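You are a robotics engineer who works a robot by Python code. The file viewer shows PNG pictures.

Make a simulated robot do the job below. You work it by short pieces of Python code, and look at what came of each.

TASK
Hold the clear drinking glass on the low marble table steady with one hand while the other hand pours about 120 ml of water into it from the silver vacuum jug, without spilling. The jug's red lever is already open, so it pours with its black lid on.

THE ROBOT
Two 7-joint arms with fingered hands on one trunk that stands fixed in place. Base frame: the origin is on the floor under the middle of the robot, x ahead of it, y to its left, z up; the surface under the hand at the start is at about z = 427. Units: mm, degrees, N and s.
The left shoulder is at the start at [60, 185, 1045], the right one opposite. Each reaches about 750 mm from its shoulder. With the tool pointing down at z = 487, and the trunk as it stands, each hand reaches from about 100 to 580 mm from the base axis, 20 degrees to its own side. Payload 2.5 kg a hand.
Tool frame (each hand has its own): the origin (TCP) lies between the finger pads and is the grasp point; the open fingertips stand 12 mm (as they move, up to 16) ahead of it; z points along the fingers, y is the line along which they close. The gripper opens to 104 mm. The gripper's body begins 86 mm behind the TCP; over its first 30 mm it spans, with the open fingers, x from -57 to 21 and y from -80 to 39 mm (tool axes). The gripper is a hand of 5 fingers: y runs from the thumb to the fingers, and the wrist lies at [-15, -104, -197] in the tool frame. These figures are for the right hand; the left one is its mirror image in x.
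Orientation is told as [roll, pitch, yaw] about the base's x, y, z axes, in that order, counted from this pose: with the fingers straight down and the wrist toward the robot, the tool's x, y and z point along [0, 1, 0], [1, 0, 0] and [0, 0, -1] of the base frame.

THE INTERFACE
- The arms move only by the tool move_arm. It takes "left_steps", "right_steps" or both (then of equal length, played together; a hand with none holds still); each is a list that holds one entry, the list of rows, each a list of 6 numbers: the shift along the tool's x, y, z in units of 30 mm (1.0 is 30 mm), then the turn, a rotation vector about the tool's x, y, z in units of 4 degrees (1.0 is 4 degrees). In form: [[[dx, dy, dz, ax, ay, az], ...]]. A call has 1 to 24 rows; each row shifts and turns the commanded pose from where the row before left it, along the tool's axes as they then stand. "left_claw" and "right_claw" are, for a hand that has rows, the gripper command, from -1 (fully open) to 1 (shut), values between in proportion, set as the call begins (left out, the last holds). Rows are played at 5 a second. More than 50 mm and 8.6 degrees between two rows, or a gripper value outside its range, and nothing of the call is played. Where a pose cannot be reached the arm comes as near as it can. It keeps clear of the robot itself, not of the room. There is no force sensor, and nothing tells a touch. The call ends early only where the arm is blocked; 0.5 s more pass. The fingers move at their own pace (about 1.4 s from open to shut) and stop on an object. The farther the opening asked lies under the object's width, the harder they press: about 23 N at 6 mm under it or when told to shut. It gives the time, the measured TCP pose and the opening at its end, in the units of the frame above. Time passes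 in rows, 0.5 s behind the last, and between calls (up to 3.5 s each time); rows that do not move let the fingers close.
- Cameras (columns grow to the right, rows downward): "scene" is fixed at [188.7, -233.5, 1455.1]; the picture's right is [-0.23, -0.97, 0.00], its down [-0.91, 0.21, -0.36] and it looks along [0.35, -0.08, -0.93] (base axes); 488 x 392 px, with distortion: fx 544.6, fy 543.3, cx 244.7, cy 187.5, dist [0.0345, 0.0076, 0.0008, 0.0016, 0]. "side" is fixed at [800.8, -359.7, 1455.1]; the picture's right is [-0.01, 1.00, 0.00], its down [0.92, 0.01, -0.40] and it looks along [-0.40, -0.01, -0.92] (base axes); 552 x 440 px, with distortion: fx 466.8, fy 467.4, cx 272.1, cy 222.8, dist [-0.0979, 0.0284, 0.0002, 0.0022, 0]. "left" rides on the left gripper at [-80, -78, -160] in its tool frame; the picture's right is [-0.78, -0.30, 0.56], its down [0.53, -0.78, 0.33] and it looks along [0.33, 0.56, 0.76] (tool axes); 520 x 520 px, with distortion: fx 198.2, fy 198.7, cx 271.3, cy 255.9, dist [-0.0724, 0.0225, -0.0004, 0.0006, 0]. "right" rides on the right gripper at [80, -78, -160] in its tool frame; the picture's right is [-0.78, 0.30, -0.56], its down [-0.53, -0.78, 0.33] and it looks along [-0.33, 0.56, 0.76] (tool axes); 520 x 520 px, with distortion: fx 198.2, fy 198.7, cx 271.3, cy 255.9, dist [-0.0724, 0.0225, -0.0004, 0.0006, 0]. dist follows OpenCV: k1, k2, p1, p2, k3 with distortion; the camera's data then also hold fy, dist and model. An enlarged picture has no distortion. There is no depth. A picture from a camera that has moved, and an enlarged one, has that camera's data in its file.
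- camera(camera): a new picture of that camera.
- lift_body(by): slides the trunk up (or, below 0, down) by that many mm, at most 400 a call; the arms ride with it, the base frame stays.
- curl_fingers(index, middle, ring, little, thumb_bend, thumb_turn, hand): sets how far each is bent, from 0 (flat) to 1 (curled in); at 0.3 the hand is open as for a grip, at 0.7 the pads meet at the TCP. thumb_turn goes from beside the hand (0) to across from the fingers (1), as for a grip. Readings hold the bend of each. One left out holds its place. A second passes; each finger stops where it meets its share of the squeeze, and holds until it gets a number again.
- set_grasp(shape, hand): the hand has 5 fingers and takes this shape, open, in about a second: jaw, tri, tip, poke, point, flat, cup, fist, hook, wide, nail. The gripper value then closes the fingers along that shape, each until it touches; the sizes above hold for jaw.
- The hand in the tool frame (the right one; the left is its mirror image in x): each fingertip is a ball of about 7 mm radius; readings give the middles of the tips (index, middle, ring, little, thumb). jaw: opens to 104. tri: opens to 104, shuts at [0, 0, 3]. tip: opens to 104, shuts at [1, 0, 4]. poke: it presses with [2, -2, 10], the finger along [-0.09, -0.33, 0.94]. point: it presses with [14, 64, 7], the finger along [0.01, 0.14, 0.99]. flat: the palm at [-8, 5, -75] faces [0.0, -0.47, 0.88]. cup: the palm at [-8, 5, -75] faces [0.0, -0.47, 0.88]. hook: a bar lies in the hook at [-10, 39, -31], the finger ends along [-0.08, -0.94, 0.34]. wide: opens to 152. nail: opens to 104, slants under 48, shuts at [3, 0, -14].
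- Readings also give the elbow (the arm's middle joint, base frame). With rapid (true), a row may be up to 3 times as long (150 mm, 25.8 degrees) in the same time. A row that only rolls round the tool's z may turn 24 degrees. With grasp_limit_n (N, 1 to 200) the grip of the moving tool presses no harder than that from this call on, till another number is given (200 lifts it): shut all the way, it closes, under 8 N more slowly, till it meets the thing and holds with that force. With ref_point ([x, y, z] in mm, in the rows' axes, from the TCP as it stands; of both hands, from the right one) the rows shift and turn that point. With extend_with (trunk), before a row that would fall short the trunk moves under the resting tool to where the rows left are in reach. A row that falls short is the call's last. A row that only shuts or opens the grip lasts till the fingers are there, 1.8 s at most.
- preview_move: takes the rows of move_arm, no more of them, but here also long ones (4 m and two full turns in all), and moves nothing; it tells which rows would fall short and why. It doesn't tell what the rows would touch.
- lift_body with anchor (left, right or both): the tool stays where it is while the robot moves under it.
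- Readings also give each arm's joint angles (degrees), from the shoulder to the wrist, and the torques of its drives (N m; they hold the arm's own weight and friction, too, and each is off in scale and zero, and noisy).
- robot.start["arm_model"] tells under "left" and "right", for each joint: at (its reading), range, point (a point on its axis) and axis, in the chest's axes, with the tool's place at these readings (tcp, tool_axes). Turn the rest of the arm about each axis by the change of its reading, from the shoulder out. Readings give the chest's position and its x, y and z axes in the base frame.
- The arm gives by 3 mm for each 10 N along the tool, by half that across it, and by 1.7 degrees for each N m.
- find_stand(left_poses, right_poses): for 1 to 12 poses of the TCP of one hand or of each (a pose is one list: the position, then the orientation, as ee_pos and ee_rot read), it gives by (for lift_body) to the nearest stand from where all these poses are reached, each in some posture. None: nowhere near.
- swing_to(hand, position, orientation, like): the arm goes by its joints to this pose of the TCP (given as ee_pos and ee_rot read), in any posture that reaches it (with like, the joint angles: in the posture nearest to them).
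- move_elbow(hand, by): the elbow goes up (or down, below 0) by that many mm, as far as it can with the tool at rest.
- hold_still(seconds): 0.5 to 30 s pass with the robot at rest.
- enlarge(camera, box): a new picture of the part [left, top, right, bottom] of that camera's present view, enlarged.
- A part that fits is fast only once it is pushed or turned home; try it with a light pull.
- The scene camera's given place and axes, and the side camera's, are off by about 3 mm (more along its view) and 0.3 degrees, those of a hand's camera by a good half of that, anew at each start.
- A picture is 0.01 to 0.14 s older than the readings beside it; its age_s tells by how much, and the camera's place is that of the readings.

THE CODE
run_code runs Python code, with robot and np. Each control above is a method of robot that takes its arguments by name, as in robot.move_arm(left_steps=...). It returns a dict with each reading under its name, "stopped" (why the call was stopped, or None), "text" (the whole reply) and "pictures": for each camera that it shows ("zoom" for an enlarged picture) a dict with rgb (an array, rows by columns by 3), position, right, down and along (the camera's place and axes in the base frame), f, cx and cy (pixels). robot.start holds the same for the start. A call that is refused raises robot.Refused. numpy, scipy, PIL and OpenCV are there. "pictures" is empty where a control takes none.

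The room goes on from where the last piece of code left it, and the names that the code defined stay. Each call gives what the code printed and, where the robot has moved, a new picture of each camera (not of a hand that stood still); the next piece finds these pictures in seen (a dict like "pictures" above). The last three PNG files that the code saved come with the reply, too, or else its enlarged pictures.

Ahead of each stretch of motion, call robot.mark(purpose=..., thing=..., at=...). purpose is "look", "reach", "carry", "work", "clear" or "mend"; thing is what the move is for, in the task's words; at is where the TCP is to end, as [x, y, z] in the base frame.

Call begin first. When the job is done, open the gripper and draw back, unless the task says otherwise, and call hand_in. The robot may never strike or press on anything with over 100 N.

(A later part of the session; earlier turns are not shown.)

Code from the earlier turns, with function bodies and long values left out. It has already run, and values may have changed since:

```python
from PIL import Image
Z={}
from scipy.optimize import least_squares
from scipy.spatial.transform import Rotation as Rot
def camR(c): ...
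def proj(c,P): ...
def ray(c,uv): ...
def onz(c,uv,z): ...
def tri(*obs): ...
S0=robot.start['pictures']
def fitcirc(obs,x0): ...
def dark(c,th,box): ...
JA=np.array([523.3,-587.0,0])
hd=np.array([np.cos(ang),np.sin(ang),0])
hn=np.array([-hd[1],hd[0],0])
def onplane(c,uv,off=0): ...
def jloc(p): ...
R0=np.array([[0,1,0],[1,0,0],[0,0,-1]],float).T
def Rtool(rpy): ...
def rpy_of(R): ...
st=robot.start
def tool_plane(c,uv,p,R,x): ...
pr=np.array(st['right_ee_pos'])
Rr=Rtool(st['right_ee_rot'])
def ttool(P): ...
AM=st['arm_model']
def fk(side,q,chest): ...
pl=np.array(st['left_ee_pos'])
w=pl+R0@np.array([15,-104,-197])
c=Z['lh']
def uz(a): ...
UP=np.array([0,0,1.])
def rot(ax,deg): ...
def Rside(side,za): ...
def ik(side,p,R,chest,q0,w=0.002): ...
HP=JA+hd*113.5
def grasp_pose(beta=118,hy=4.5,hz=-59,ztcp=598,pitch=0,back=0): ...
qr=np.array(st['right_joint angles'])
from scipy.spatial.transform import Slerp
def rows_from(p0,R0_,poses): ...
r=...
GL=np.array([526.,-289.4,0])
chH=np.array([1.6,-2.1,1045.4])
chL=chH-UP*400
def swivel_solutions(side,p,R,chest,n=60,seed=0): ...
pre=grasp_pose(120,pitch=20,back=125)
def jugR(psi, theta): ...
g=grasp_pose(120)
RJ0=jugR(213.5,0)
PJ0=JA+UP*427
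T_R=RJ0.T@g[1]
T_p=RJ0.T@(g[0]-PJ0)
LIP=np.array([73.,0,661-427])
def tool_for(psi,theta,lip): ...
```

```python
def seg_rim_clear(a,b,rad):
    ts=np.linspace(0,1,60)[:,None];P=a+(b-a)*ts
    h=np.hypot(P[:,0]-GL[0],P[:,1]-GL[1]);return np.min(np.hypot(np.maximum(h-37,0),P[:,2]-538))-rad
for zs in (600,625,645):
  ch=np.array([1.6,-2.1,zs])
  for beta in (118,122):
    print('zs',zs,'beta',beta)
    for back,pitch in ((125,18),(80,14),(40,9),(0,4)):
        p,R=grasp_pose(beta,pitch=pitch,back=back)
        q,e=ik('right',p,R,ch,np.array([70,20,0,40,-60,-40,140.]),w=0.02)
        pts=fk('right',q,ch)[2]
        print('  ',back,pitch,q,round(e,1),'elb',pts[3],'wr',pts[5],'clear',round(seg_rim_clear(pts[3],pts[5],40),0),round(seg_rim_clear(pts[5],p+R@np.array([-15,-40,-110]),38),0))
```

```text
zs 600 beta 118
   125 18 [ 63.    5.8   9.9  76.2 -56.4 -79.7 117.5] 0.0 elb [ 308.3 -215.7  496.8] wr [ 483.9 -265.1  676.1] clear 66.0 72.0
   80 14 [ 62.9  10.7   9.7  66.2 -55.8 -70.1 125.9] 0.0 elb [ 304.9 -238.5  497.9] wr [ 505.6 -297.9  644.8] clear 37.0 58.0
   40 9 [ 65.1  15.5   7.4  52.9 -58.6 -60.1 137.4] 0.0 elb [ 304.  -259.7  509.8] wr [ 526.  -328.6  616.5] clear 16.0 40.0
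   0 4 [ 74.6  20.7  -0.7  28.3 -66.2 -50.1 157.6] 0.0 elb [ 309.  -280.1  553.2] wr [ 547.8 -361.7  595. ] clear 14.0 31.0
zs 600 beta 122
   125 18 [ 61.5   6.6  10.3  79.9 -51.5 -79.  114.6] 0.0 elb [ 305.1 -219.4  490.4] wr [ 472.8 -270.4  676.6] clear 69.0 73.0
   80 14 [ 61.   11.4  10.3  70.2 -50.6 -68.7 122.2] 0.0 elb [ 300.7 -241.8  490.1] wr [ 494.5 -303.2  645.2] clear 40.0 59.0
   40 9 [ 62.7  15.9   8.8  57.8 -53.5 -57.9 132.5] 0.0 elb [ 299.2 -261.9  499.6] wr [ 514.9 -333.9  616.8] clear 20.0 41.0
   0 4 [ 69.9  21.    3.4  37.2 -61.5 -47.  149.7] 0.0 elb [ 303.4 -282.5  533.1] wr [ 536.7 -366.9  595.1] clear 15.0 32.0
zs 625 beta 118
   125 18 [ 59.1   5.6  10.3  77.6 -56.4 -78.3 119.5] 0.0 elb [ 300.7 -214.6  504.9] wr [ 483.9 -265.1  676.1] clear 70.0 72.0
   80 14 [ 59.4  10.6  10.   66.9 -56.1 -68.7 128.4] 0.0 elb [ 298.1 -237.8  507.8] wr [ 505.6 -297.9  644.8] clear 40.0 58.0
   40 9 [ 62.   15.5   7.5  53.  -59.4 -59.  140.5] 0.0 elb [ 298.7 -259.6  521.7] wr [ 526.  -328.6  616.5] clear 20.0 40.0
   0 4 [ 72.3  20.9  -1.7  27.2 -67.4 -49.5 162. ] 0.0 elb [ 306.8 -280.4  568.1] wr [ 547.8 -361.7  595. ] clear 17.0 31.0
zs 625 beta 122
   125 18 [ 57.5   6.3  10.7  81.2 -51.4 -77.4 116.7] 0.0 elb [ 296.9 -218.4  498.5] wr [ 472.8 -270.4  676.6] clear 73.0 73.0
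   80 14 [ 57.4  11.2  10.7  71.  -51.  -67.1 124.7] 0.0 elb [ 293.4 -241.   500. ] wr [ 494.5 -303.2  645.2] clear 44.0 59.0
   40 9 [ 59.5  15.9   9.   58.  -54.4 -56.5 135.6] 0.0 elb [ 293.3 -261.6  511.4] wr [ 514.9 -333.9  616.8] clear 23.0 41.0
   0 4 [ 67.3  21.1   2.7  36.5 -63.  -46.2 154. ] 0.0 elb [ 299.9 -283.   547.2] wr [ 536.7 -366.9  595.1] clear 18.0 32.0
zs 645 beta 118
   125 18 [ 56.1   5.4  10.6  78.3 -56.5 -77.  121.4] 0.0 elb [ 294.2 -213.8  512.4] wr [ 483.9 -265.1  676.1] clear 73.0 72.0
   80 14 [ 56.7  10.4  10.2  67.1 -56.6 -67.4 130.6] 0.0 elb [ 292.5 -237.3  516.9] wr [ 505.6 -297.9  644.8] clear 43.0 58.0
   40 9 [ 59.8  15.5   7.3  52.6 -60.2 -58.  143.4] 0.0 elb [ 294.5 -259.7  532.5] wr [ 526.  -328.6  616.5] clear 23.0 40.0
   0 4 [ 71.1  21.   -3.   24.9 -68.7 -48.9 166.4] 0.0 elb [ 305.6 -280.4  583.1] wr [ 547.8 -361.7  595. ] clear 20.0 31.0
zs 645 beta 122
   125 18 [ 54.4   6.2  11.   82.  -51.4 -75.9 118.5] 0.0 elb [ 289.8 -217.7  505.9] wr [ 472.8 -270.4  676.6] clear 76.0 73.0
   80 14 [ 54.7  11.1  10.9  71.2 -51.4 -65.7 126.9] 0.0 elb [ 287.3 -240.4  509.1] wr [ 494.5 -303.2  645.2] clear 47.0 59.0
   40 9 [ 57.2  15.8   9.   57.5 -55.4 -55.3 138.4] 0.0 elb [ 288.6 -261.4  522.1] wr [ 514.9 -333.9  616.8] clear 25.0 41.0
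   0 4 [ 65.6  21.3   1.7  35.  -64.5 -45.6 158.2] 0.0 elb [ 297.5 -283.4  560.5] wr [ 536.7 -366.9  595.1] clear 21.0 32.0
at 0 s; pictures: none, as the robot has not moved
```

```python
LAST=dict(st)
def pose(side,r=None):
    r=r or LAST;return np.array(r[side+'_ee_pos'],float),Rtool(r[side+'_ee_rot'])
def ease(n,a=0.25):
    t=np.linspace(0,1,2001);v=np.minimum(1,np.minimum(t,1-t)/a+0.12);s=np.cumsum(v);s=(s-s[0])/(s[-1]-s[0])
    return np.interp(np.arange(1,n+1)/n,t,s)
def interp(A,B,ss):
    sl=Slerp([0,1],Rot.from_matrix([A[1],B[1]]))
    return [(A[0]+(B[0]-A[0])*s,sl(min(1,max(0,s))).as_matrix()) for s in ss]
def chk(rows):
    a=np.array(rows);return round(np.linalg.norm(a[:,:3],axis=1).max()*30,1),round(np.linalg.norm(a[:,3:],axis=1).max()*4,1),len(rows)
def simq(side,poses,chest,q0,every=3):
    q=np.array(q0,float)
    for i,(p,R) in enumerate(poses):
        q,e=ik(side,p,R,chest,q,w=0.05)
        if i%every==0 or i==len(poses)-1:
            pts=fk(side,q,chest)[2];print(i,p,q,round(e,1),'elb',pts[3],'wr',pts[5])
    return q
def left_pose(p,za,pitch):
    R=Rside('left',za);return np.array(p,float),rot(uz(za+90+20),pitch)@R
BETA=120
pre=grasp_pose(BETA,pitch=18,back=125)
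RDY_R=(pre[0]+UP*140,pre[1]);RDY_L=left_pose([505,-85,735],-97,12)
print(RDY_L[1].round(2)*10)
pr_=interp(pose('right'),RDY_R,ease(20));pl_=interp(pose('left'),RDY_L,ease(20))
rr=rows_from(*pose('right'),pr_);rl=rows_from(*pose('left'),pl_);print(chk(rr),chk(rl))
simq('right',pr_,chH,st['right_joint angles']);simq('left',pl_,chH,st['left_joint angles'])
print(robot.preview_move(right_steps=[rr],left_steps=[rl])['text'])
```

```text
[[-0.5  9.9 -1.3]
 [ 2.  -1.1 -9.7]
 [-9.8 -0.7 -2. ]]
(np.float64(19.2), np.float64(8.5), 20) (np.float64(12.1), np.float64(4.9), 20)
0 [ 300.9 -449.6  796.5] [-45.7  50.2  59.4 115.4  74.2 -69.   -8.6] 0.0 elb [ -46.7 -403.3  927.5] wr [ 193.  -464.6  992. ]
3 [ 336.5 -449.   792.5] [-39.7  47.2  52.9 114.9  67.2 -60.8   4.6] 0.0 elb [ -40.1 -393.7  906.2] wr [ 199.2 -458.3  968.9]
6 [ 393.5 -447.9  785.9] [-24.9  37.2  41.3 114.5  46.5 -53.   27.2] 0.0 elb [ -13.  -358.8  852. ] wr [ 220.3 -432.3  926.7]
9 [ 450.8 -446.8  779.4] [ -6.6  18.6  34.7 111.1  19.6 -49.   43.7] 0.0 elb [  47.9 -282.1  793.6] wr [ 261.1 -390.8  883.9]
12 [ 508.1 -445.8  772.9] [ 12.7  -3.4  38.7 100.7  -9.2 -36.9  56.9] 0.0 elb [ 135.2 -181.6  785.8] wr [ 324.7 -341.8  847.7]
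15 [ 565.1 -444.7  766.4] [ 42.7 -21.   66.8  80.  -57.4 -11.6  86.8] 0.2 elb [ 241.5 -105.4  861.1] wr [ 409.3 -294.9  824. ]
18 [ 600.6 -444.1  762.3] [  41.4  -10.5   46.7   58.4 -100.1  -33.7  157.7] 0.0 elb [ 248.1 -149.9  854.1] wr [ 470.7 -270.2  816.8]
19 [ 604.8 -444.   761.8] [  42.5   -9.4   45.5   55.  -101.6  -36.2  162.1] 0.0 elb [ 252.3 -155.1  857.4] wr [ 478.3 -267.6  816.4]
0 [324.4 -22.7 751.9] [   4.2   -6.5  -49.   128.   -28.7 -106.8   33.7] 0.0 elb [ 93.2 139.2 780.3] wr [220.8  -4.3 949.3]
3 [345.6 -30.  749.9] [  3.4  -6.3 -40.4 127.6 -18.3 -99.5  34.2] 0.0 elb [ 91.7 142.3 779.6] wr [245.2  19.9 943.5]
6 [379.4 -41.7 746.7] [  3.3  -6.3 -27.6 123.1  -0.8 -87.7  33.5] 0.0 elb [ 93.5 145.8 779.3] wr [284.5  56.3 924. ]
9 [413.5 -53.4 743.5] [  4.8  -6.6 -17.2 114.   16.9 -76.3  30.5] 0.0 elb [102.2 148.  780.2] wr [323.7  87.1 892.7]
12 [447.6 -65.2 740.4] [  8.3  -7.1  -9.5 100.4  34.9 -66.   23.8] 0.0 elb [118.9 147.9 783.4] wr [362.5 109.4 851.4]
15 [481.4 -76.9 737.2] [ 14.3  -8.7  -3.1  82.1  54.2 -58.8  11.5] 0.0 elb [145.6 142.6 791.7] wr [400.2 121.  802.9]
18 [502.5 -84.1 735.2] [ 19.9 -10.4   1.7  67.1  66.6 -57.2   0.5] 0.0 elb [169.8 136.6 802.3] wr [423.2 122.1 770.3]
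19 [505. -85. 735.] [ 20.7 -10.6   2.4  65.1  68.1 -57.2  -1. ] 0.0 elb [173.2 135.9 804. ] wr [425.9 121.9 766.3]
every row is in reach
left fingertips at the last pose, as now bent (base frame): [[562.0, -94.0, 736.0], [563.0, -91.0, 719.0], [563.0, -84.0, 703.0], [562.0, -62.0, 692.0], [446.0, -78.0, 738.0]]
right fingertips at the last pose, as now bent (base frame): [[582.0, -496.0, 759.0], [579.0, -493.0, 742.0], [573.0, -487.0, 727.0], [555.0, -474.0, 718.0], [634.0, -392.0, 771.0]]
at 0 s; pictures: scene, side
```

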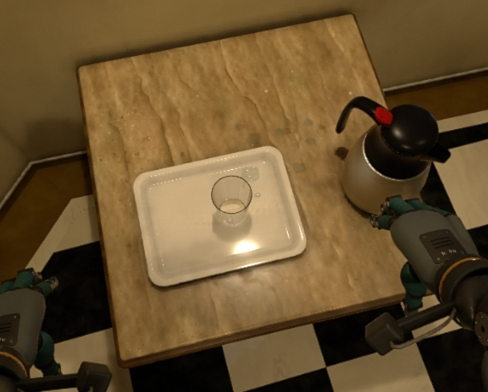

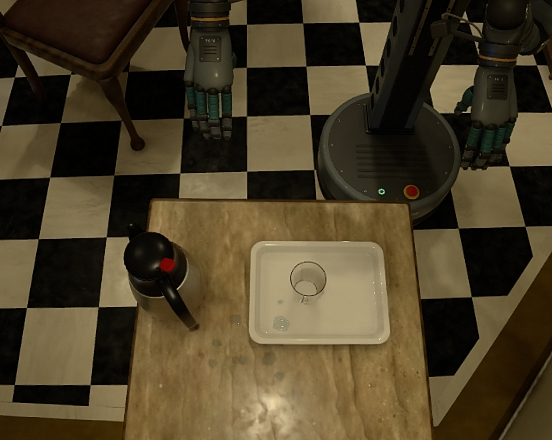

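```python
pre=grasp_pose(BETA,pitch=30,back=140)
RDY_R=(pre[0]+UP*140,pre[1])
pr_=interp(pose('right'),RDY_R,ease(20));pl_=interp(pose('left'),RDY_L,ease(20))
rr=rows_from(*pose('right'),pr_);rl=rows_from(*pose('left'),pl_);print(chk(rr),chk(rl))
pv=robot.preview_move(right_steps=[rr],left_steps=[rl]);print(pv['text'])
def show(r,sides=('left','right')):
    global LAST
    LAST=r
    print('t',r['t'],'stopped',r['stopped'],'chest',r['chest position'])
    for s in sides:
        print(s,r[s+'_ee_pos'],r[s+'_ee_rot'],'w',r[s+'_gripper_width'],'q',r[s+'_joint angles'],'elb',r[s+'_elbow'])
        print('   tq',r[s+'_joint torques'],'bend',r[s+'_bend'],'tips',r[s+'_fingertips'])
if 'every row is in reach' in pv['text']:
    robot.mark(purpose="reach",thing="silver vacuum jug",at=[float(v) for v in pre[0]])
    r=robot.move_arm(right_steps=[rr],left_steps=[rl]);show(r)
```

```text
(np.float64(18.9), np.float64(8.5), 20) (np.float64(12.1), np.float64(4.9), 20)
every row is in reach
left fingertips at the last pose, as now bent (base frame): [[562.0, -94.0, 736.0], [563.0, -91.0, 719.0], [563.0, -84.0, 703.0], [562.0, -62.0, 692.0], [446.0, -78.0, 738.0]]
right fingertips at the last pose, as now bent (base frame): [[577.0, -488.0, 775.0], [572.0, -483.0, 759.0], [564.0, -474.0, 746.0], [545.0, -459.0, 742.0], [631.0, -387.0, 799.0]]
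t 5.2 stopped None chest [4.3, 0.2, 1044.4]
left [504.9, -83.3, 734.6] [-78.7, 3.8, -6.7] w 103.7 q [22.9, 5.1, -22.6, 66.5, 90.3, -41.5, 3.0] elb [181.5, 201.5, 801.7]
   tq [8.34, -1.67, 1.34, 7.59, 0.46, 0.17, -0.05] bend [0.3, 0.3, 0.3, 0.3, 0.3, 0.97] tips [[-5.7, 57.6, 2.6], [11.2, 58.4, 4.5], [28.5, 60.4, 0.2], [43.3, 57.4, -19.1], [0.3, -59.0, 1.7]]
right [602.8, -437.7, 783.5] [63.4, 14.7, -120.0] w 103.6 q [36.0, 10.4, 4.4, 67.4, -44.2, -69.7, 145.4] elb [232.5, -237.4, 844.4]
   tq [10.81, 1.98, 0.42, 3.89, -0.74, 0.44, -0.1] bend [0.3, 0.3, 0.3, 0.3, 0.3, 0.97] tips [[6.2, 58.2, 3.1], [-11.3, 58.9, 4.6], [-28.3, 59.2, 0.2], [-43.3, 57.3, -19.0], [0.5, -58.8, 2.2]]
at 5 s; pictures: scene, right, left, side
```

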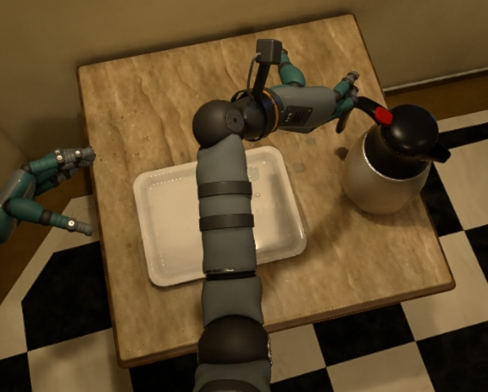

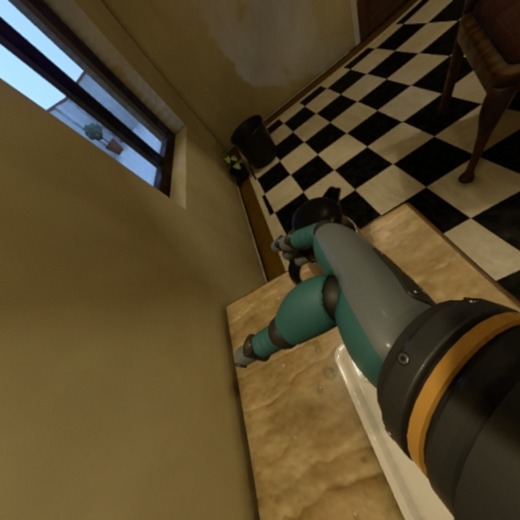

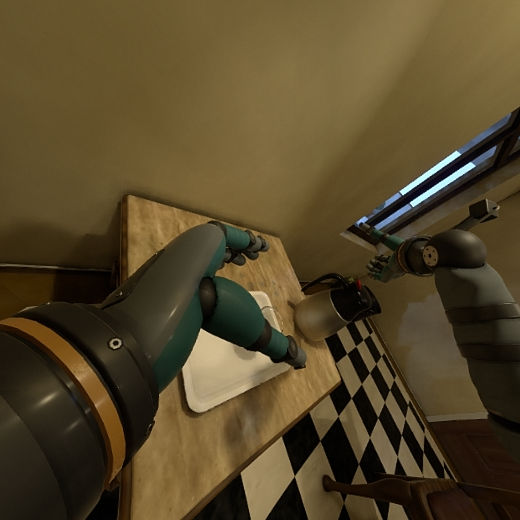

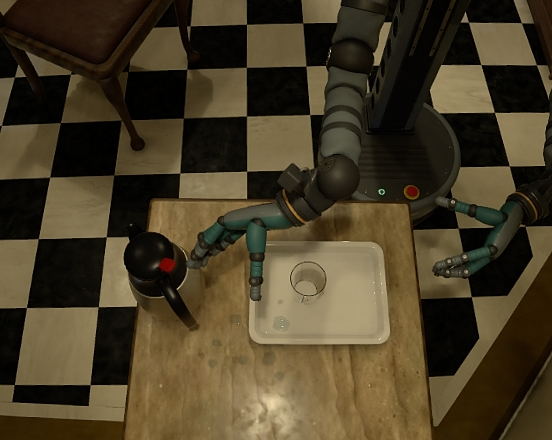

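```python
Z['p1']=robot.enlarge(camera="side",box=[175,180,315,310])["pictures"]["zoom"]
Z['p2']=robot.enlarge(camera="left",box=[285,255,395,350])["pictures"]["zoom"]
Z['p3']=robot.enlarge(camera="side",box=[420,180,552,295])["pictures"]["zoom"]
```

```text
at 5 s; pictures: 037_zoom.png, 038_zoom.png, 039_zoom.png
```

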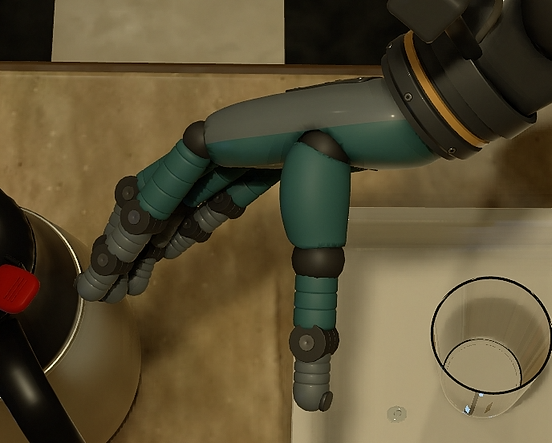

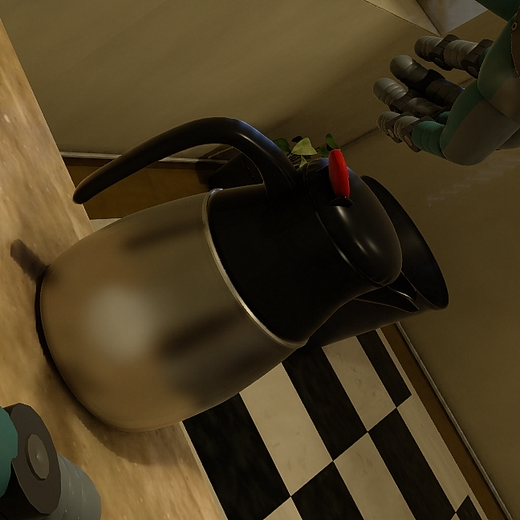

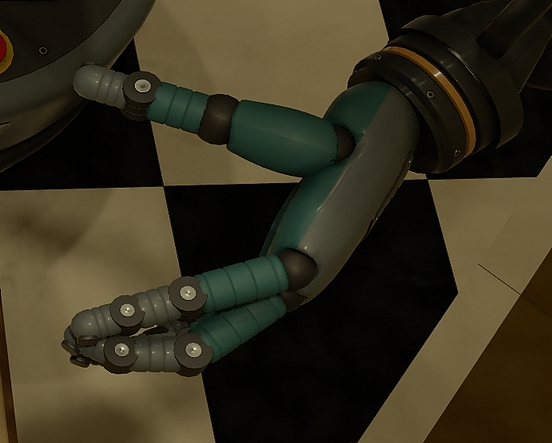

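```python
p,R=pose('right')
print('right hand p1')
for nm,uv,x in [('MCP',(197,138),10),('PIP',(131,217),15),('DIP',(102,258),14),('tip',(91,288),6),('mPIP',(126,188),-3),('palm a',(225,166),6),('palm b',(265,169),0),('palm c',(350,170),0),('back',(215,108),0),('back2',(290,88),-10),('thumb base',(325,148),5),('thumb mid',(319,260),0),('thumb ip',(307,343),9),('thumbtip',(311,398),0)]:
    print(nm,tool_plane(Z['p1'],uv,p,R,x))
print(proj(Z['p1'],p+np.array(LAST['right_fingertips'])@R.T))
p,R=pose('left')
print('left hand p3')
for nm,uv,x in [('MCP',(296,268),-10),('PIP',(188,294),-15),('DIP',(127,311),-14),('tip',(86,323),-6),('mPIP',(193,349),3),('mDIP',(121,349),3),('palm a',(268,245),0),('palm b',(290,200),0),('back',(318,295),5),('back2',(380,212),5),('thumb base',(335,143),-5),('thumb mid',(218,119),0),('thumb ip',(142,87),-9),('thumbtip',(90,80),0)]:
    print(nm,tool_plane(Z['p3'],uv,p,R,x))
print(proj(Z['p3'],p+np.array(LAST['left_fingertips'])@R.T))
print('jug from left cam')
for nm,pts in [('outer',[(75,195),(100,168),(150,140),(200,119),(235,119),(265,138),(297,165)]),('inner',[(82,204),(120,181),(170,156),(215,143),(240,150),(258,170),(268,195)]),('body back',[(42,280),(75,245),(120,219),(165,203),(205,191),(240,186)]),('body front',[(130,431),(185,420),(245,388),(300,347),(335,312),(360,298),(415,311),(418,295),(400,275)])]:
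    print(nm,[tuple(np.round(onplane(Z['p2'],q),0).tolist()) for q in pts])
```

```text
right hand p1
MCP [ 10.   30.7 -82. ]
PIP [ 15.   45.1 -38.5]
DIP [ 14.   52.4 -16. ]
tip [ 6.  57.4  0.5]
mPIP [ -3.   64.6 -46.1]
palm a [  6.   14.8 -75.3]
palm b [  0.   -1.1 -80.6]
palm c [  0.  -39.6 -95. ]
back [  0.   33.6 -96.3]
back2 [ -10.     7.2 -116.8]
thumb base [  5.  -27.3 -99.9]
thumb mid [  0.  -41.3 -54.4]
thumb ip [  9.  -54.4 -21.9]
thumbtip [  0.  -61.2   0.4]
[[ 87.4 292.7]
 [107.3 295.6]
 [130.7 287.2]
 [165.3 252.3]
 [304.4 399.5]]
left hand p3
MCP [-10.   25.9 -83. ]
PIP [-15.   42.  -39.1]
DIP [-14.   51.  -14.8]
tip [-6.  55.3  0.8]
mPIP [  3.  61. -44.]
mDIP [  3.   63.3 -14.7]
palm a [  0.   12.9 -74.3]
palm b [  0.   -8.5 -83.7]
back [  5.   32.5 -94.8]
back2 [   5.    -6.9 -120.8]
thumb base [  -5.   -34.2 -101.5]
thumb mid [  0.  -45.3 -54.9]
thumb ip [ -9.  -55.5 -21.6]
thumbtip [  0.  -62.   -0.5]
[[ 81.5 328. ]
 [ 72.2 339.7]
 [ 77.6 354.8]
 [118.4 360. ]
 [ 84.7  86. ]]
jug from left cam
outer [(116.0, 504.0), (124.0, 536.0), (123.0, 582.0), (117.0, 621.0), (104.0, 641.0), (82.0, 649.0), (55.0, 654.0)]
inner [(108.0, 504.0), (108.0, 542.0), (105.0, 586.0), (97.0, 618.0), (83.0, 629.0), (65.0, 630.0), (45.0, 624.0)]
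body back [(70.0, 429.0), (82.0, 475.0), (83.0, 521.0), (76.0, 559.0), (70.0, 589.0), (61.0, 612.0)]
body front [(-80.0, 398.0), (-89.0, 447.0), (-83.0, 509.0), (-69.0, 568.0), (-54.0, 606.0), (-52.0, 627.0), (-77.0, 652.0), (-67.0, 661.0), (-48.0, 660.0)]
at 5 s; pictures: none, as the robot has not moved
```

```python
zs_=np.arange(430,640,15.)
def prof(c,pts):
    out=[]
    for uv in pts:
        o,d=ray(c,uv);out.append([np.hypot(*((o+d*(z-o[2])/d[2])[:2]-JA[:2])) for z in zs_])
    return np.min(out,0)
def dens(pts,k=6):
    pts=np.array(pts,float);return [tuple(a+(b-a)*t) for a,b in zip(pts[:-1],pts[1:]) for t in np.linspace(0,1,k)]
print(zs_)
print(prof(Z['p2'],dens([(42,280),(55,260),(75,245),(120,219),(165,203),(205,191),(240,186),(262,184)])))
print(prof(Z['p2'],dens([(100,424),(130,431),(160,428),(185,420),(245,388),(300,347),(335,312),(350,302)])))
print(prof(Z['hd'],dens([(30,125),(38,175),(60,225),(95,275),(135,312)])))
print(prof(Z['hd'],dens([(310,8),(350,45),(385,90),(408,135),(413,175)])))
# checks of handle plane from the left camera
print(tri((Z['hs'],(81,287)),(Z['p2'],(77,201)),(Z['hd'],(352,372))), tri((Z['js'],(216,95)),(Z['p2'],(339,173))))
p,R=pose('right')
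for nm,uv,x in [('lPIP',(224,204),-35),('lDIP',(194,229),-35),('ltip',(172,250),-43),('rDIP',(160,243),-20),('rtip',(137,287),-28)]:
    print(nm,tool_plane(Z['p1'],uv,p,R,x))
```

```text
[430. 445. 460. 475. 490. 505. 520. 535. 550. 565. 580. 595. 610. 625.]
[70.3 75.4 77.  77.2 77.4 77.4 75.  72.8 70.3 67.5 63.8 58.6 53.  53.7]
[65.2 70.5 73.1 74.  73.1 71.5 70.  68.3 64.7 62.6 58.4 53.4 48.6 44.9]
[76.3 76.2 76.1 76.  75.9 74.7 73.6 71.8 69.7 66.4 62.9 59.5 56.5 54.2]
[72.3 73.1 72.7 71.6 70.5 69.1 67.1 65.1 63.1 61.3 60.1 59.5 59.5 60.2]
(array([ 617.8, -523.3,  501.9]), [1.8, 2.3, 2.3]) (array([ 550.4, -548.1,  677.9]), [0.1, 0.1])
lPIP [-35.   31.8 -53.5]
lDIP [-35.   42.1 -36.7]
ltip [-43.   54.1 -21.5]
rDIP [-20.   47.7 -26.7]
rtip [-28.   55.8  -1.3]
at 5 s; pictures: none, as the robot has not moved
```

```python
BZ=np.array([427,445,475,505,535,550,565,580,595,610,625,650,665]);BR=np.array([68,74,76,75,70.5,68,65,61.5,56.5,51,47,46,46])
HC=np.array([(45,640),(65,640),(82,639),(97,631),(107,618),(111,604),(114,586),(115.5,560),(115.5,535),(113,505)],float)
HT=np.array([13,10.5,10,9,8,7,6.5,6.5,6,5])
tt=np.linspace(0,len(HC)-1,120);HCd=np.c_[np.interp(tt,range(len(HC)),HC[:,0]),np.interp(tt,range(len(HC)),HC[:,1])];HTd=np.interp(tt,range(len(HC)),HT)
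def hand_spheres(idx_open=0):
    F={'i':[(10,28,-80),(8,44.5,-36.5),(7,52.5,-13),(6,58,3)],
       'm':[(-10,29,-84),(-10.5,62.5,-42),(-11,64.5,-12),(-11,59,4.6)],
       'r':[(-28,25,-87),(-28,53,-46),(-28,59,-18),(-28,59.5,0)],
       'l':[(-45,17,-92),(-44,39,-56),(-43.5,50,-35),(-43,57,-19)]}
    out=[]
    for k,v in F.items():
        v=np.array(v,float)
        if k=='i' and idx_open: v=v[0]+(v-v[0])@rot([1,0,0],-idx_open).T
        for j,(a,b) in enumerate(zip(v[:-1],v[1:])):
            for t in np.linspace(0,1,6): out.append(np.r_[a+(b-a)*t,[9,8,7][j]])
        out.append(np.r_[v[1],10]);out.append(np.r_[v[0],11])
    for x in (-45,-28,-10,8):
        for t in (15,30,45): out.append([x,27-0.88*t-(6 if x<-40 else 0),-84-0.47*t,15])
    return np.array(out)
def clear(p,R,S):
    P=p+S[:,:3]@R.T;L=P-JA;r=L@hd;n=L@hn;z=P[:,2]
    body=(np.hypot(r,n)-np.interp(z,BZ,BR))*0.96-S[:,3]
    dr=np.hypot(r[:,None]-HCd[:,0],z[:,None]-HCd[:,1])
    h=(np.hypot(np.maximum(dr-(HTd-4),0),np.maximum(np.abs(n)[:,None]-7.5,0))-4).min(1)-S[:,3]
    return body.min(),h.min()
def gp(back,pitch,beta,n,z=603):
    b=np.radians(beta);nv=np.array([np.sin(b),np.cos(b)]);mv=np.array([-np.cos(b),np.sin(b)])
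    m=np.array([11,-59])@mv
    yz=nv*n+mv*m
    return grasp_pose(beta,hy=yz[0],hz=yz[1],ztcp=z,pitch=pitch,back=back)
for io in (0,6):
  S=hand_spheres(io)
  for beta in (118,122):
    print('idx',io,'beta',beta)
    for back,pitch in ((100,20),(85,16),(70,13),(55,11),(40,9),(25,7),(10,5),(0,4)):
        best=max(((min(clear(*gp(back,pitch,beta,n),S)),n) for n in np.arange(15,52,1.)))
        print('   ',back,pitch,best[1],np.round(clear(*gp(back,pitch,beta,best[1]),S),1))
```

```text
idx 0 beta 118
    100 20 15.0 [13.7 10. ]
    85 16 18.0 [8.3 7.9]
    70 13 23.0 [4.9 5.2]
    55 11 28.0 [2.4 3.1]
    40 9 30.0 [1.  1.2]
    25 7 31.0 [2.3 2.1]
    10 5 30.0 [3.6 4.3]
    0 4 28.0 [3.5 3.3]
idx 0 beta 122
    100 20 15.0 [14.1  9.1]
    85 16 17.0 [7.7 7.5]
    70 13 24.0 [4.1 3.8]
    55 11 29.0 [2.3 2. ]
    40 9 31.0 [1.4 1.1]
    25 7 32.0 [2.9 2.2]
    10 5 32.0 [4.7 4.4]
    0 4 31.0 [4.1 3.6]
idx 6 beta 118
    100 20 15.0 [13.7 10.5]
    85 16 20.0 [10.1  9.8]
    70 13 26.0 [7.4 7.4]
    55 11 31.0 [5.2 5. ]
    40 9 32.0 [2.9 3.4]
    25 7 32.0 [3.2 4. ]
    10 5 31.0 [4.6 4.3]
    0 4 28.0 [3.5 3.3]
idx 6 beta 122
    100 20 15.0 [14.1 10. ]
    85 16 20.0 [10.3  9.7]
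    70 13 27.0 [6.7 6.4]
    55 11 32.0 [5.1 4.3]
    40 9 33.0 [3.3 3.2]
    25 7 34.0 [4.8 4. ]
    10 5 32.0 [4.7 5.1]
    0 4 31.0 [4.1 3.6]
at 5 s; pictures: none, as the robot has not moved
```

```python
robot.mark(purpose="reach",thing="silver vacuum jug",at=[float(v) for v in pre[0]])
r=robot.lift_body(by=-272,anchor="both");show(r)
if r['stopped'] is None and abs(r['chest position'][2]-772)<25 and r['right_ee_pos'][2]>770 and r['right_elbow'][2]>630:
    r=robot.lift_body(by=-140);show(r)
```

```text
t 9.8 stopped None chest [4.1, -0.0, 773.0]
left [505.0, -82.1, 735.4] [-78.6, 3.9, -6.6] w 103.7 q [46.3, 13.5, -25.8, 100.1, 63.2, -58.0, 68.9] elb [263.3, 239.6, 604.6]
   tq [9.9, -1.43, 3.12, 5.04, 0.21, 1.73, -0.18] bend [0.3, 0.3, 0.3, 0.3, 0.3, 0.97] tips [[-5.7, 57.6, 2.6], [11.2, 58.4, 4.5], [28.5, 60.4, 0.2], [43.3, 57.4, -19.1], [0.3, -59.0, 1.7]]
right [601.8, -436.3, 783.6] [63.4, 14.7, -120.0] w 103.6 q [68.4, 13.0, 1.7, 73.8, -40.9, -95.7, 116.6] elb [312.4, -243.1, 695.9]
   tq [11.96, 0.67, -0.01, 2.9, -0.43, 0.84, -0.09] bend [0.3, 0.3, 0.3, 0.3, 0.3, 0.97] tips [[6.2, 58.2, 3.1], [-11.3, 58.9, 4.6], [-28.3, 59.2, 0.2], [-43.3, 57.3, -19.0], [0.5, -58.8, 2.2]]
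t 12.0 stopped None chest [3.1, -0.1, 633.9]
left [504.4, -81.1, 595.7] [-78.6, 3.9, -6.6] w 103.7 q [46.3, 13.4, -25.7, 100.1, 63.2, -58.0, 68.8] elb [264.8, 239.4, 464.0]
   tq [10.03, -1.68, 2.88, 4.57, 0.18, 1.74, -0.16] bend [0.3, 0.3, 0.3, 0.3, 0.3, 0.97] tips [[-5.7, 57.6, 2.6], [11.2, 58.4, 4.5], [28.5, 60.4, 0.2], [43.3, 57.4, -19.1], [0.3, -59.0, 1.7]]
right [601.3, -436.9, 644.6] [63.4, 14.7, -120.0] w 103.6 q [68.5, 13.2, 1.4, 73.7, -40.6, -95.8, 116.8] elb [315.2, -248.6, 556.6]
   tq [12.25, 1.29, 0.15, 2.83, -0.44, 0.89, -0.05] bend [0.3, 0.3, 0.3, 0.3, 0.3, 0.97] tips [[6.2, 58.2, 3.1], [-11.3, 58.9, 4.6], [-28.3, 59.2, 0.2], [-43.3, 57.3, -19.0], [0.5, -58.8, 2.2]]
at 12 s; pictures: scene, right, left, side
```

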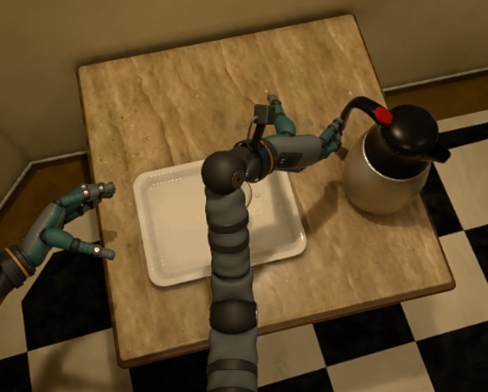

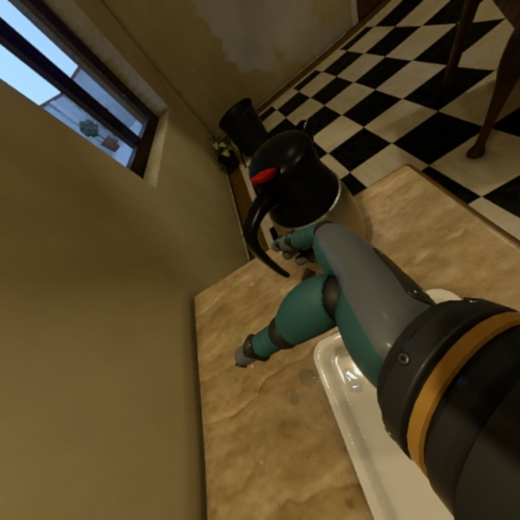

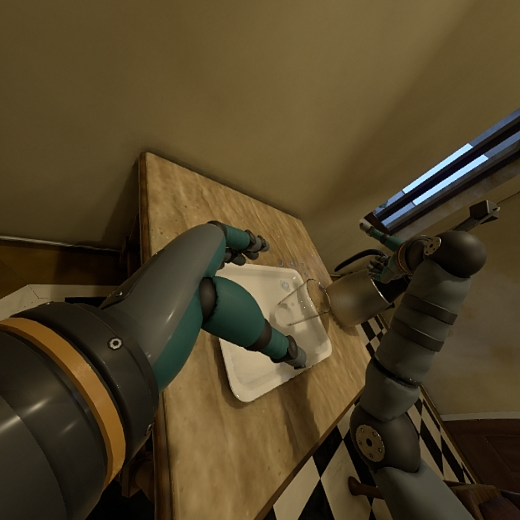

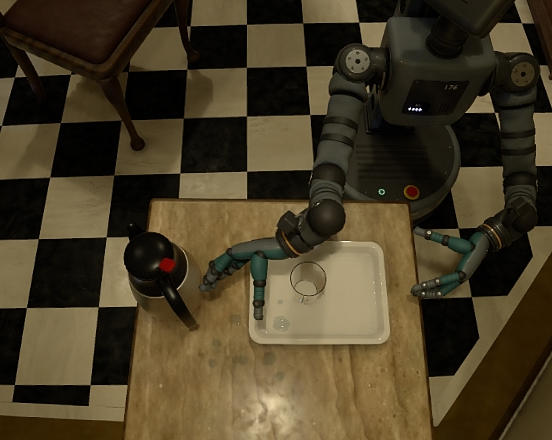

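```python
from PIL import ImageDraw
def jug_lines(RJ,PJ):
    L=[];a=np.linspace(0,2*np.pi,90)
    for r_,z in ((59.6,589),(46.3,662.5),(75.6,446.5)):
        L.append(np.c_[r_*np.cos(a),r_*np.sin(a),np.full(90,z-427)])
    L.append(np.c_[-HCd[:,0],np.zeros(len(HCd)),HCd[:,1]-427])
    L.append(np.array([[46,16,234],[73,10,234],[73,-10,234],[46,-16,234.]]))
    return [l@RJ.T+PJ for l in L]
def overlay(c,lines,pts=(),name='ov.png',k=2,gain=1.5):
    im=Image.fromarray(np.clip(255*(c['rgb']/255.)**(1/gain),0,255).astype(np.uint8));im=im.resize((im.width*k,im.height*k),Image.BICUBIC);d=ImageDraw.Draw(im)
    for l in lines:
        uv=(proj(c,l)+0.5)*k
        for u,v in uv: d.ellipse([u-1,v-1,u+1,v+1],fill=(0,255,0))
    for P in pts:
        u,v=(proj(c,P)[0]+0.5)*k;d.ellipse([u-3,v-3,u+3,v+3],outline=(255,0,255))
    im.save(name)
def zoom(cam,box): return robot.enlarge(camera=cam,box=[int(b) for b in box])["pictures"]["zoom"]
def tips(side): p,R=pose(side);return p+np.array(LAST[side+'_fingertips'])@R.T
Z['a']=zoom('right',[215,115,385,285]);Z['b']=zoom('side',[115,220,275,345]);Z['c']=zoom('scene',[290,80,450,210])
for k in 'abc': overlay(Z[k],jug_lines(RJ0,PJ0),tips('right'),f'ov_{k}.png')
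```

```text
at 12 s; pictures: ov_a.png, ov_b.png, ov_c.png
```

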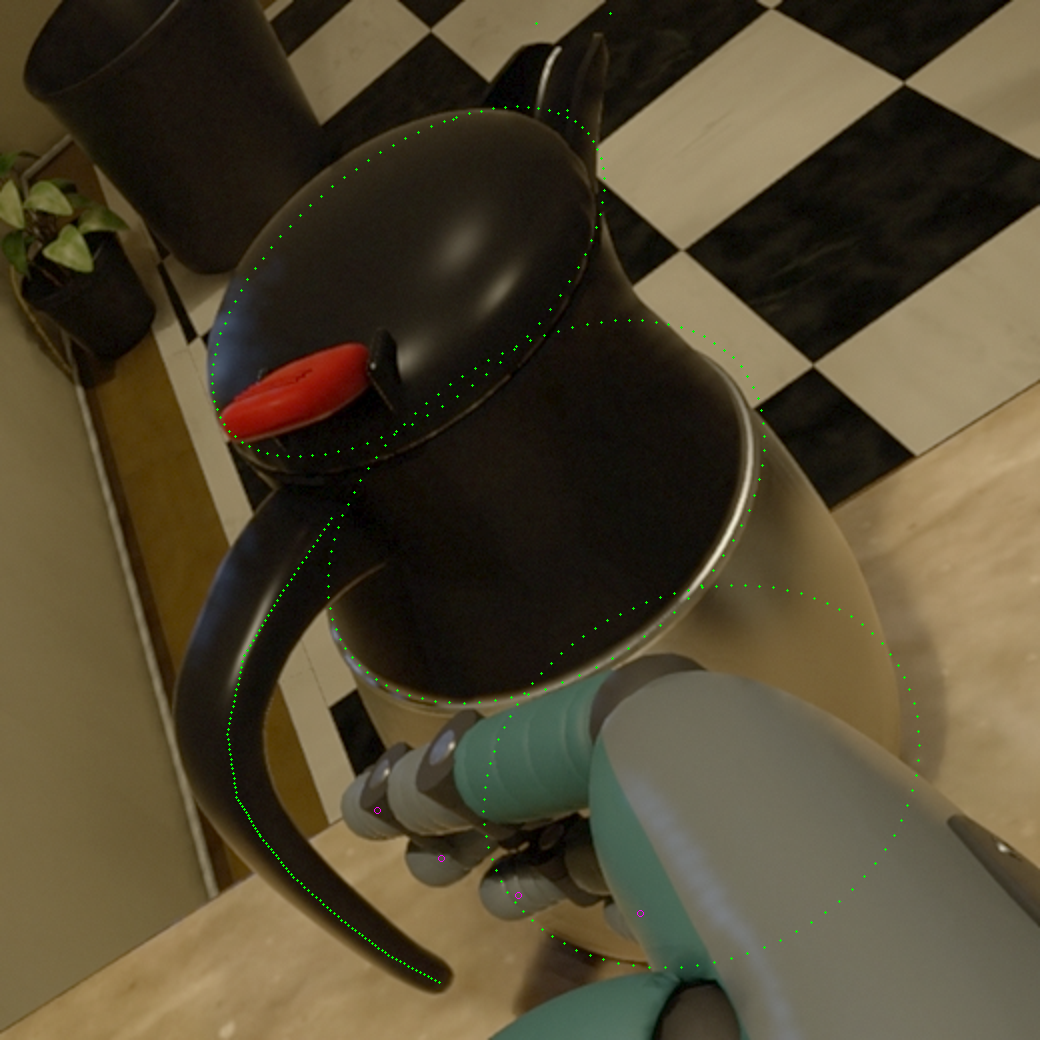

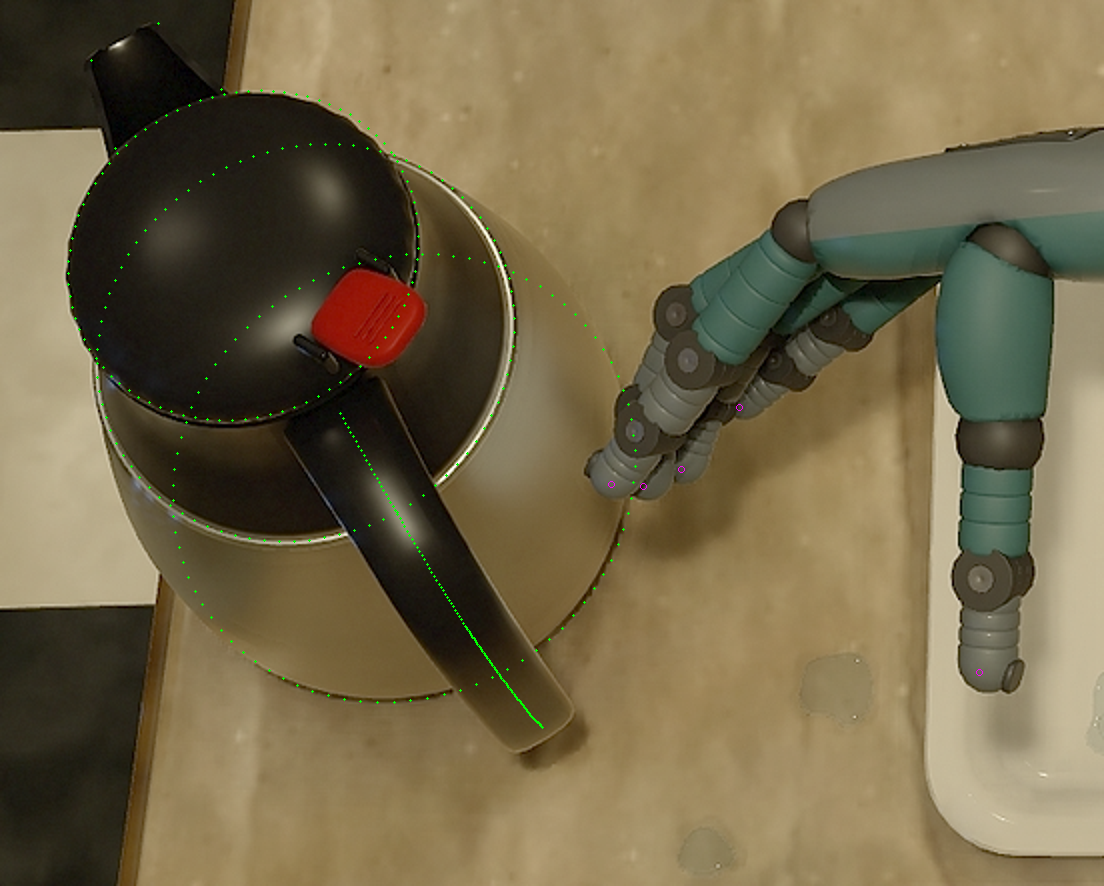

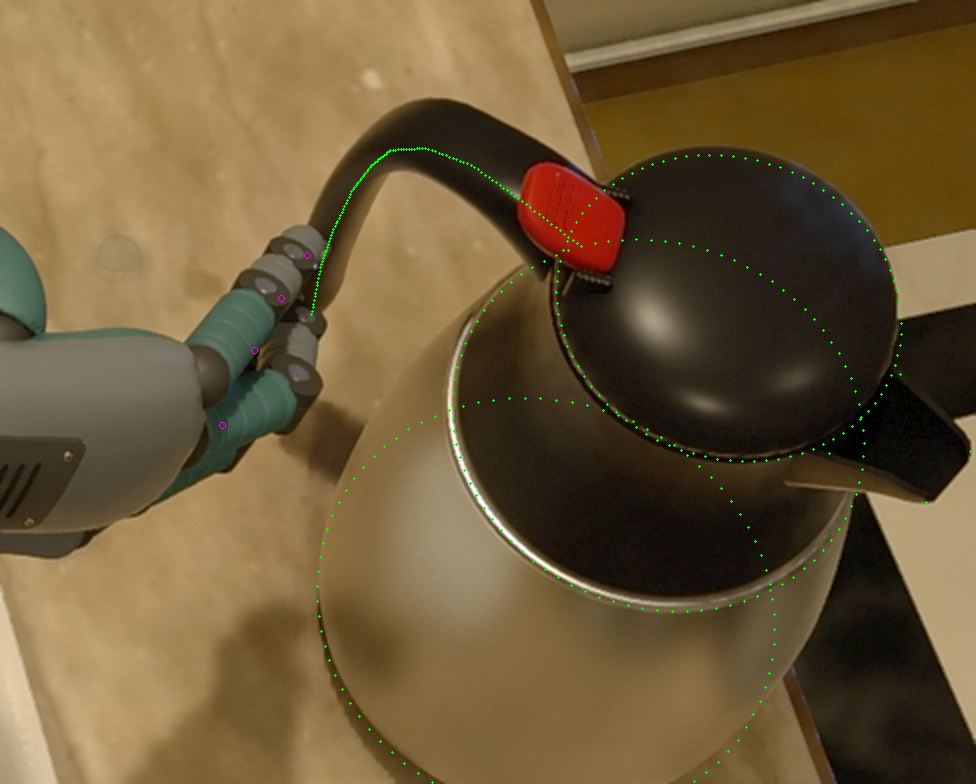

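```python
from scipy.interpolate import PchipInterpolator
WP=np.array([(0,4,30),(10,5,32),(25,7,33),(40,9,32.5),(55,11,31),(70,13,26),(85,16,21),(100,19.5,19),(120,24.5,25),(140,30,39)],float)
fw=PchipInterpolator(WP[:,0],WP[:,1:])
def appr(back,z=601): pi,n=fw(min(max(back,0),140));return gp(back,pi,BETA,n,z)
cur=pose('right');print(cur[0],appr(140)[0])
off=cur[0]-appr(140)[0]
ps=[]
for s in ease(11):
    p,R=appr(140-80*s);ps.append((p+off*max(0,1-2.5*s),R))
rr=rows_from(*cur,ps);print(chk(rr))
S=hand_spheres(7);print([np.round(clear(p,R,S),0) for p,R in ps])
pv=robot.preview_move(right_steps=[rr]);print(pv['text'])
if 'every row is in reach' in pv['text']:
    robot.mark(purpose="reach",thing="silver vacuum jug",at=[float(v) for v in appr(0)[0]])
    r=robot.curl_fingers(index=0.23,hand="right");show(r,['right'])
    r=robot.move_arm(right_steps=[rr]);show(r,['right']);print(ps[-1][0],rpy_of(ps[-1][1]))
    Z['a']=zoom('right',[215,115,385,285]);Z['b']=zoom('side',[115,220,275,345]);Z['c']=zoom('scene',[290,70,450,200])
    for k in 'abc': overlay(Z[k],jug_lines(RJ0,PJ0),tips('right'),f'ov_{k}.png')
```

```text
[ 601.3 -436.9  644.6] [ 603.7 -432.2  649. ]
(np.float64(9.6), np.float64(2.4), 11)
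[array([43., 30.]), array([38., 27.]), array([31., 22.]), array([25., 17.]), array([20., 13.]), array([14., 12.]), array([11., 12.]), array([ 8., 10.]), array([6., 9.]), array([5., 7.]), array([5., 7.])]
every row is in reach
right fingertips at the last pose, as now bent (base frame): [[611.0, -549.0, 604.0], [610.0, -547.0, 587.0], [604.0, -543.0, 571.0], [587.0, -530.0, 560.0], [662.0, -443.0, 610.0]]
t 13.8 stopped None chest [3.1, -0.1, 633.9]
right [601.5, -436.5, 644.1] [63.4, 14.7, -120.0] w 109.2 q [68.4, 13.2, 1.4, 73.7, -40.7, -95.8, 116.9] elb [314.1, -244.5, 554.3]
   tq [13.22, 0.6, -0.15, 2.29, -0.5, 0.74, -0.08] bend [0.25, 0.3, 0.3, 0.3, 0.29, 0.97] tips [[7.5, 64.4, 0.2], [-11.3, 58.9, 4.6], [-28.3, 59.2, 0.2], [-43.3, 57.3, -19.0], [0.5, -58.8, 2.2]]
t 16.4 stopped None chest [3.1, -0.2, 633.9]
right [635.5, -494.7, 603.6] [79.9, 5.7, -117.0] w 109.3 q [56.4, 19.4, 0.0, 66.9, -46.1, -68.8, 135.1] elb [282.3, -273.5, 508.8]
   tq [12.17, 2.77, 0.79, 3.62, -0.66, 0.76, -0.15] bend [0.25, 0.3, 0.3, 0.3, 0.29, 0.97] tips [[7.5, 64.4, 0.2], [-11.3, 58.9, 4.6], [-28.3, 59.2, 0.2], [-43.3, 57.3, -19.0], [0.5, -58.8, 2.2]]
[ 634.3 -495.2  604. ] [  79.9    5.8 -117. ]
at 16 s; pictures: scene, right, side, ov_a.png, ov_b.png, ov_c.png
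```

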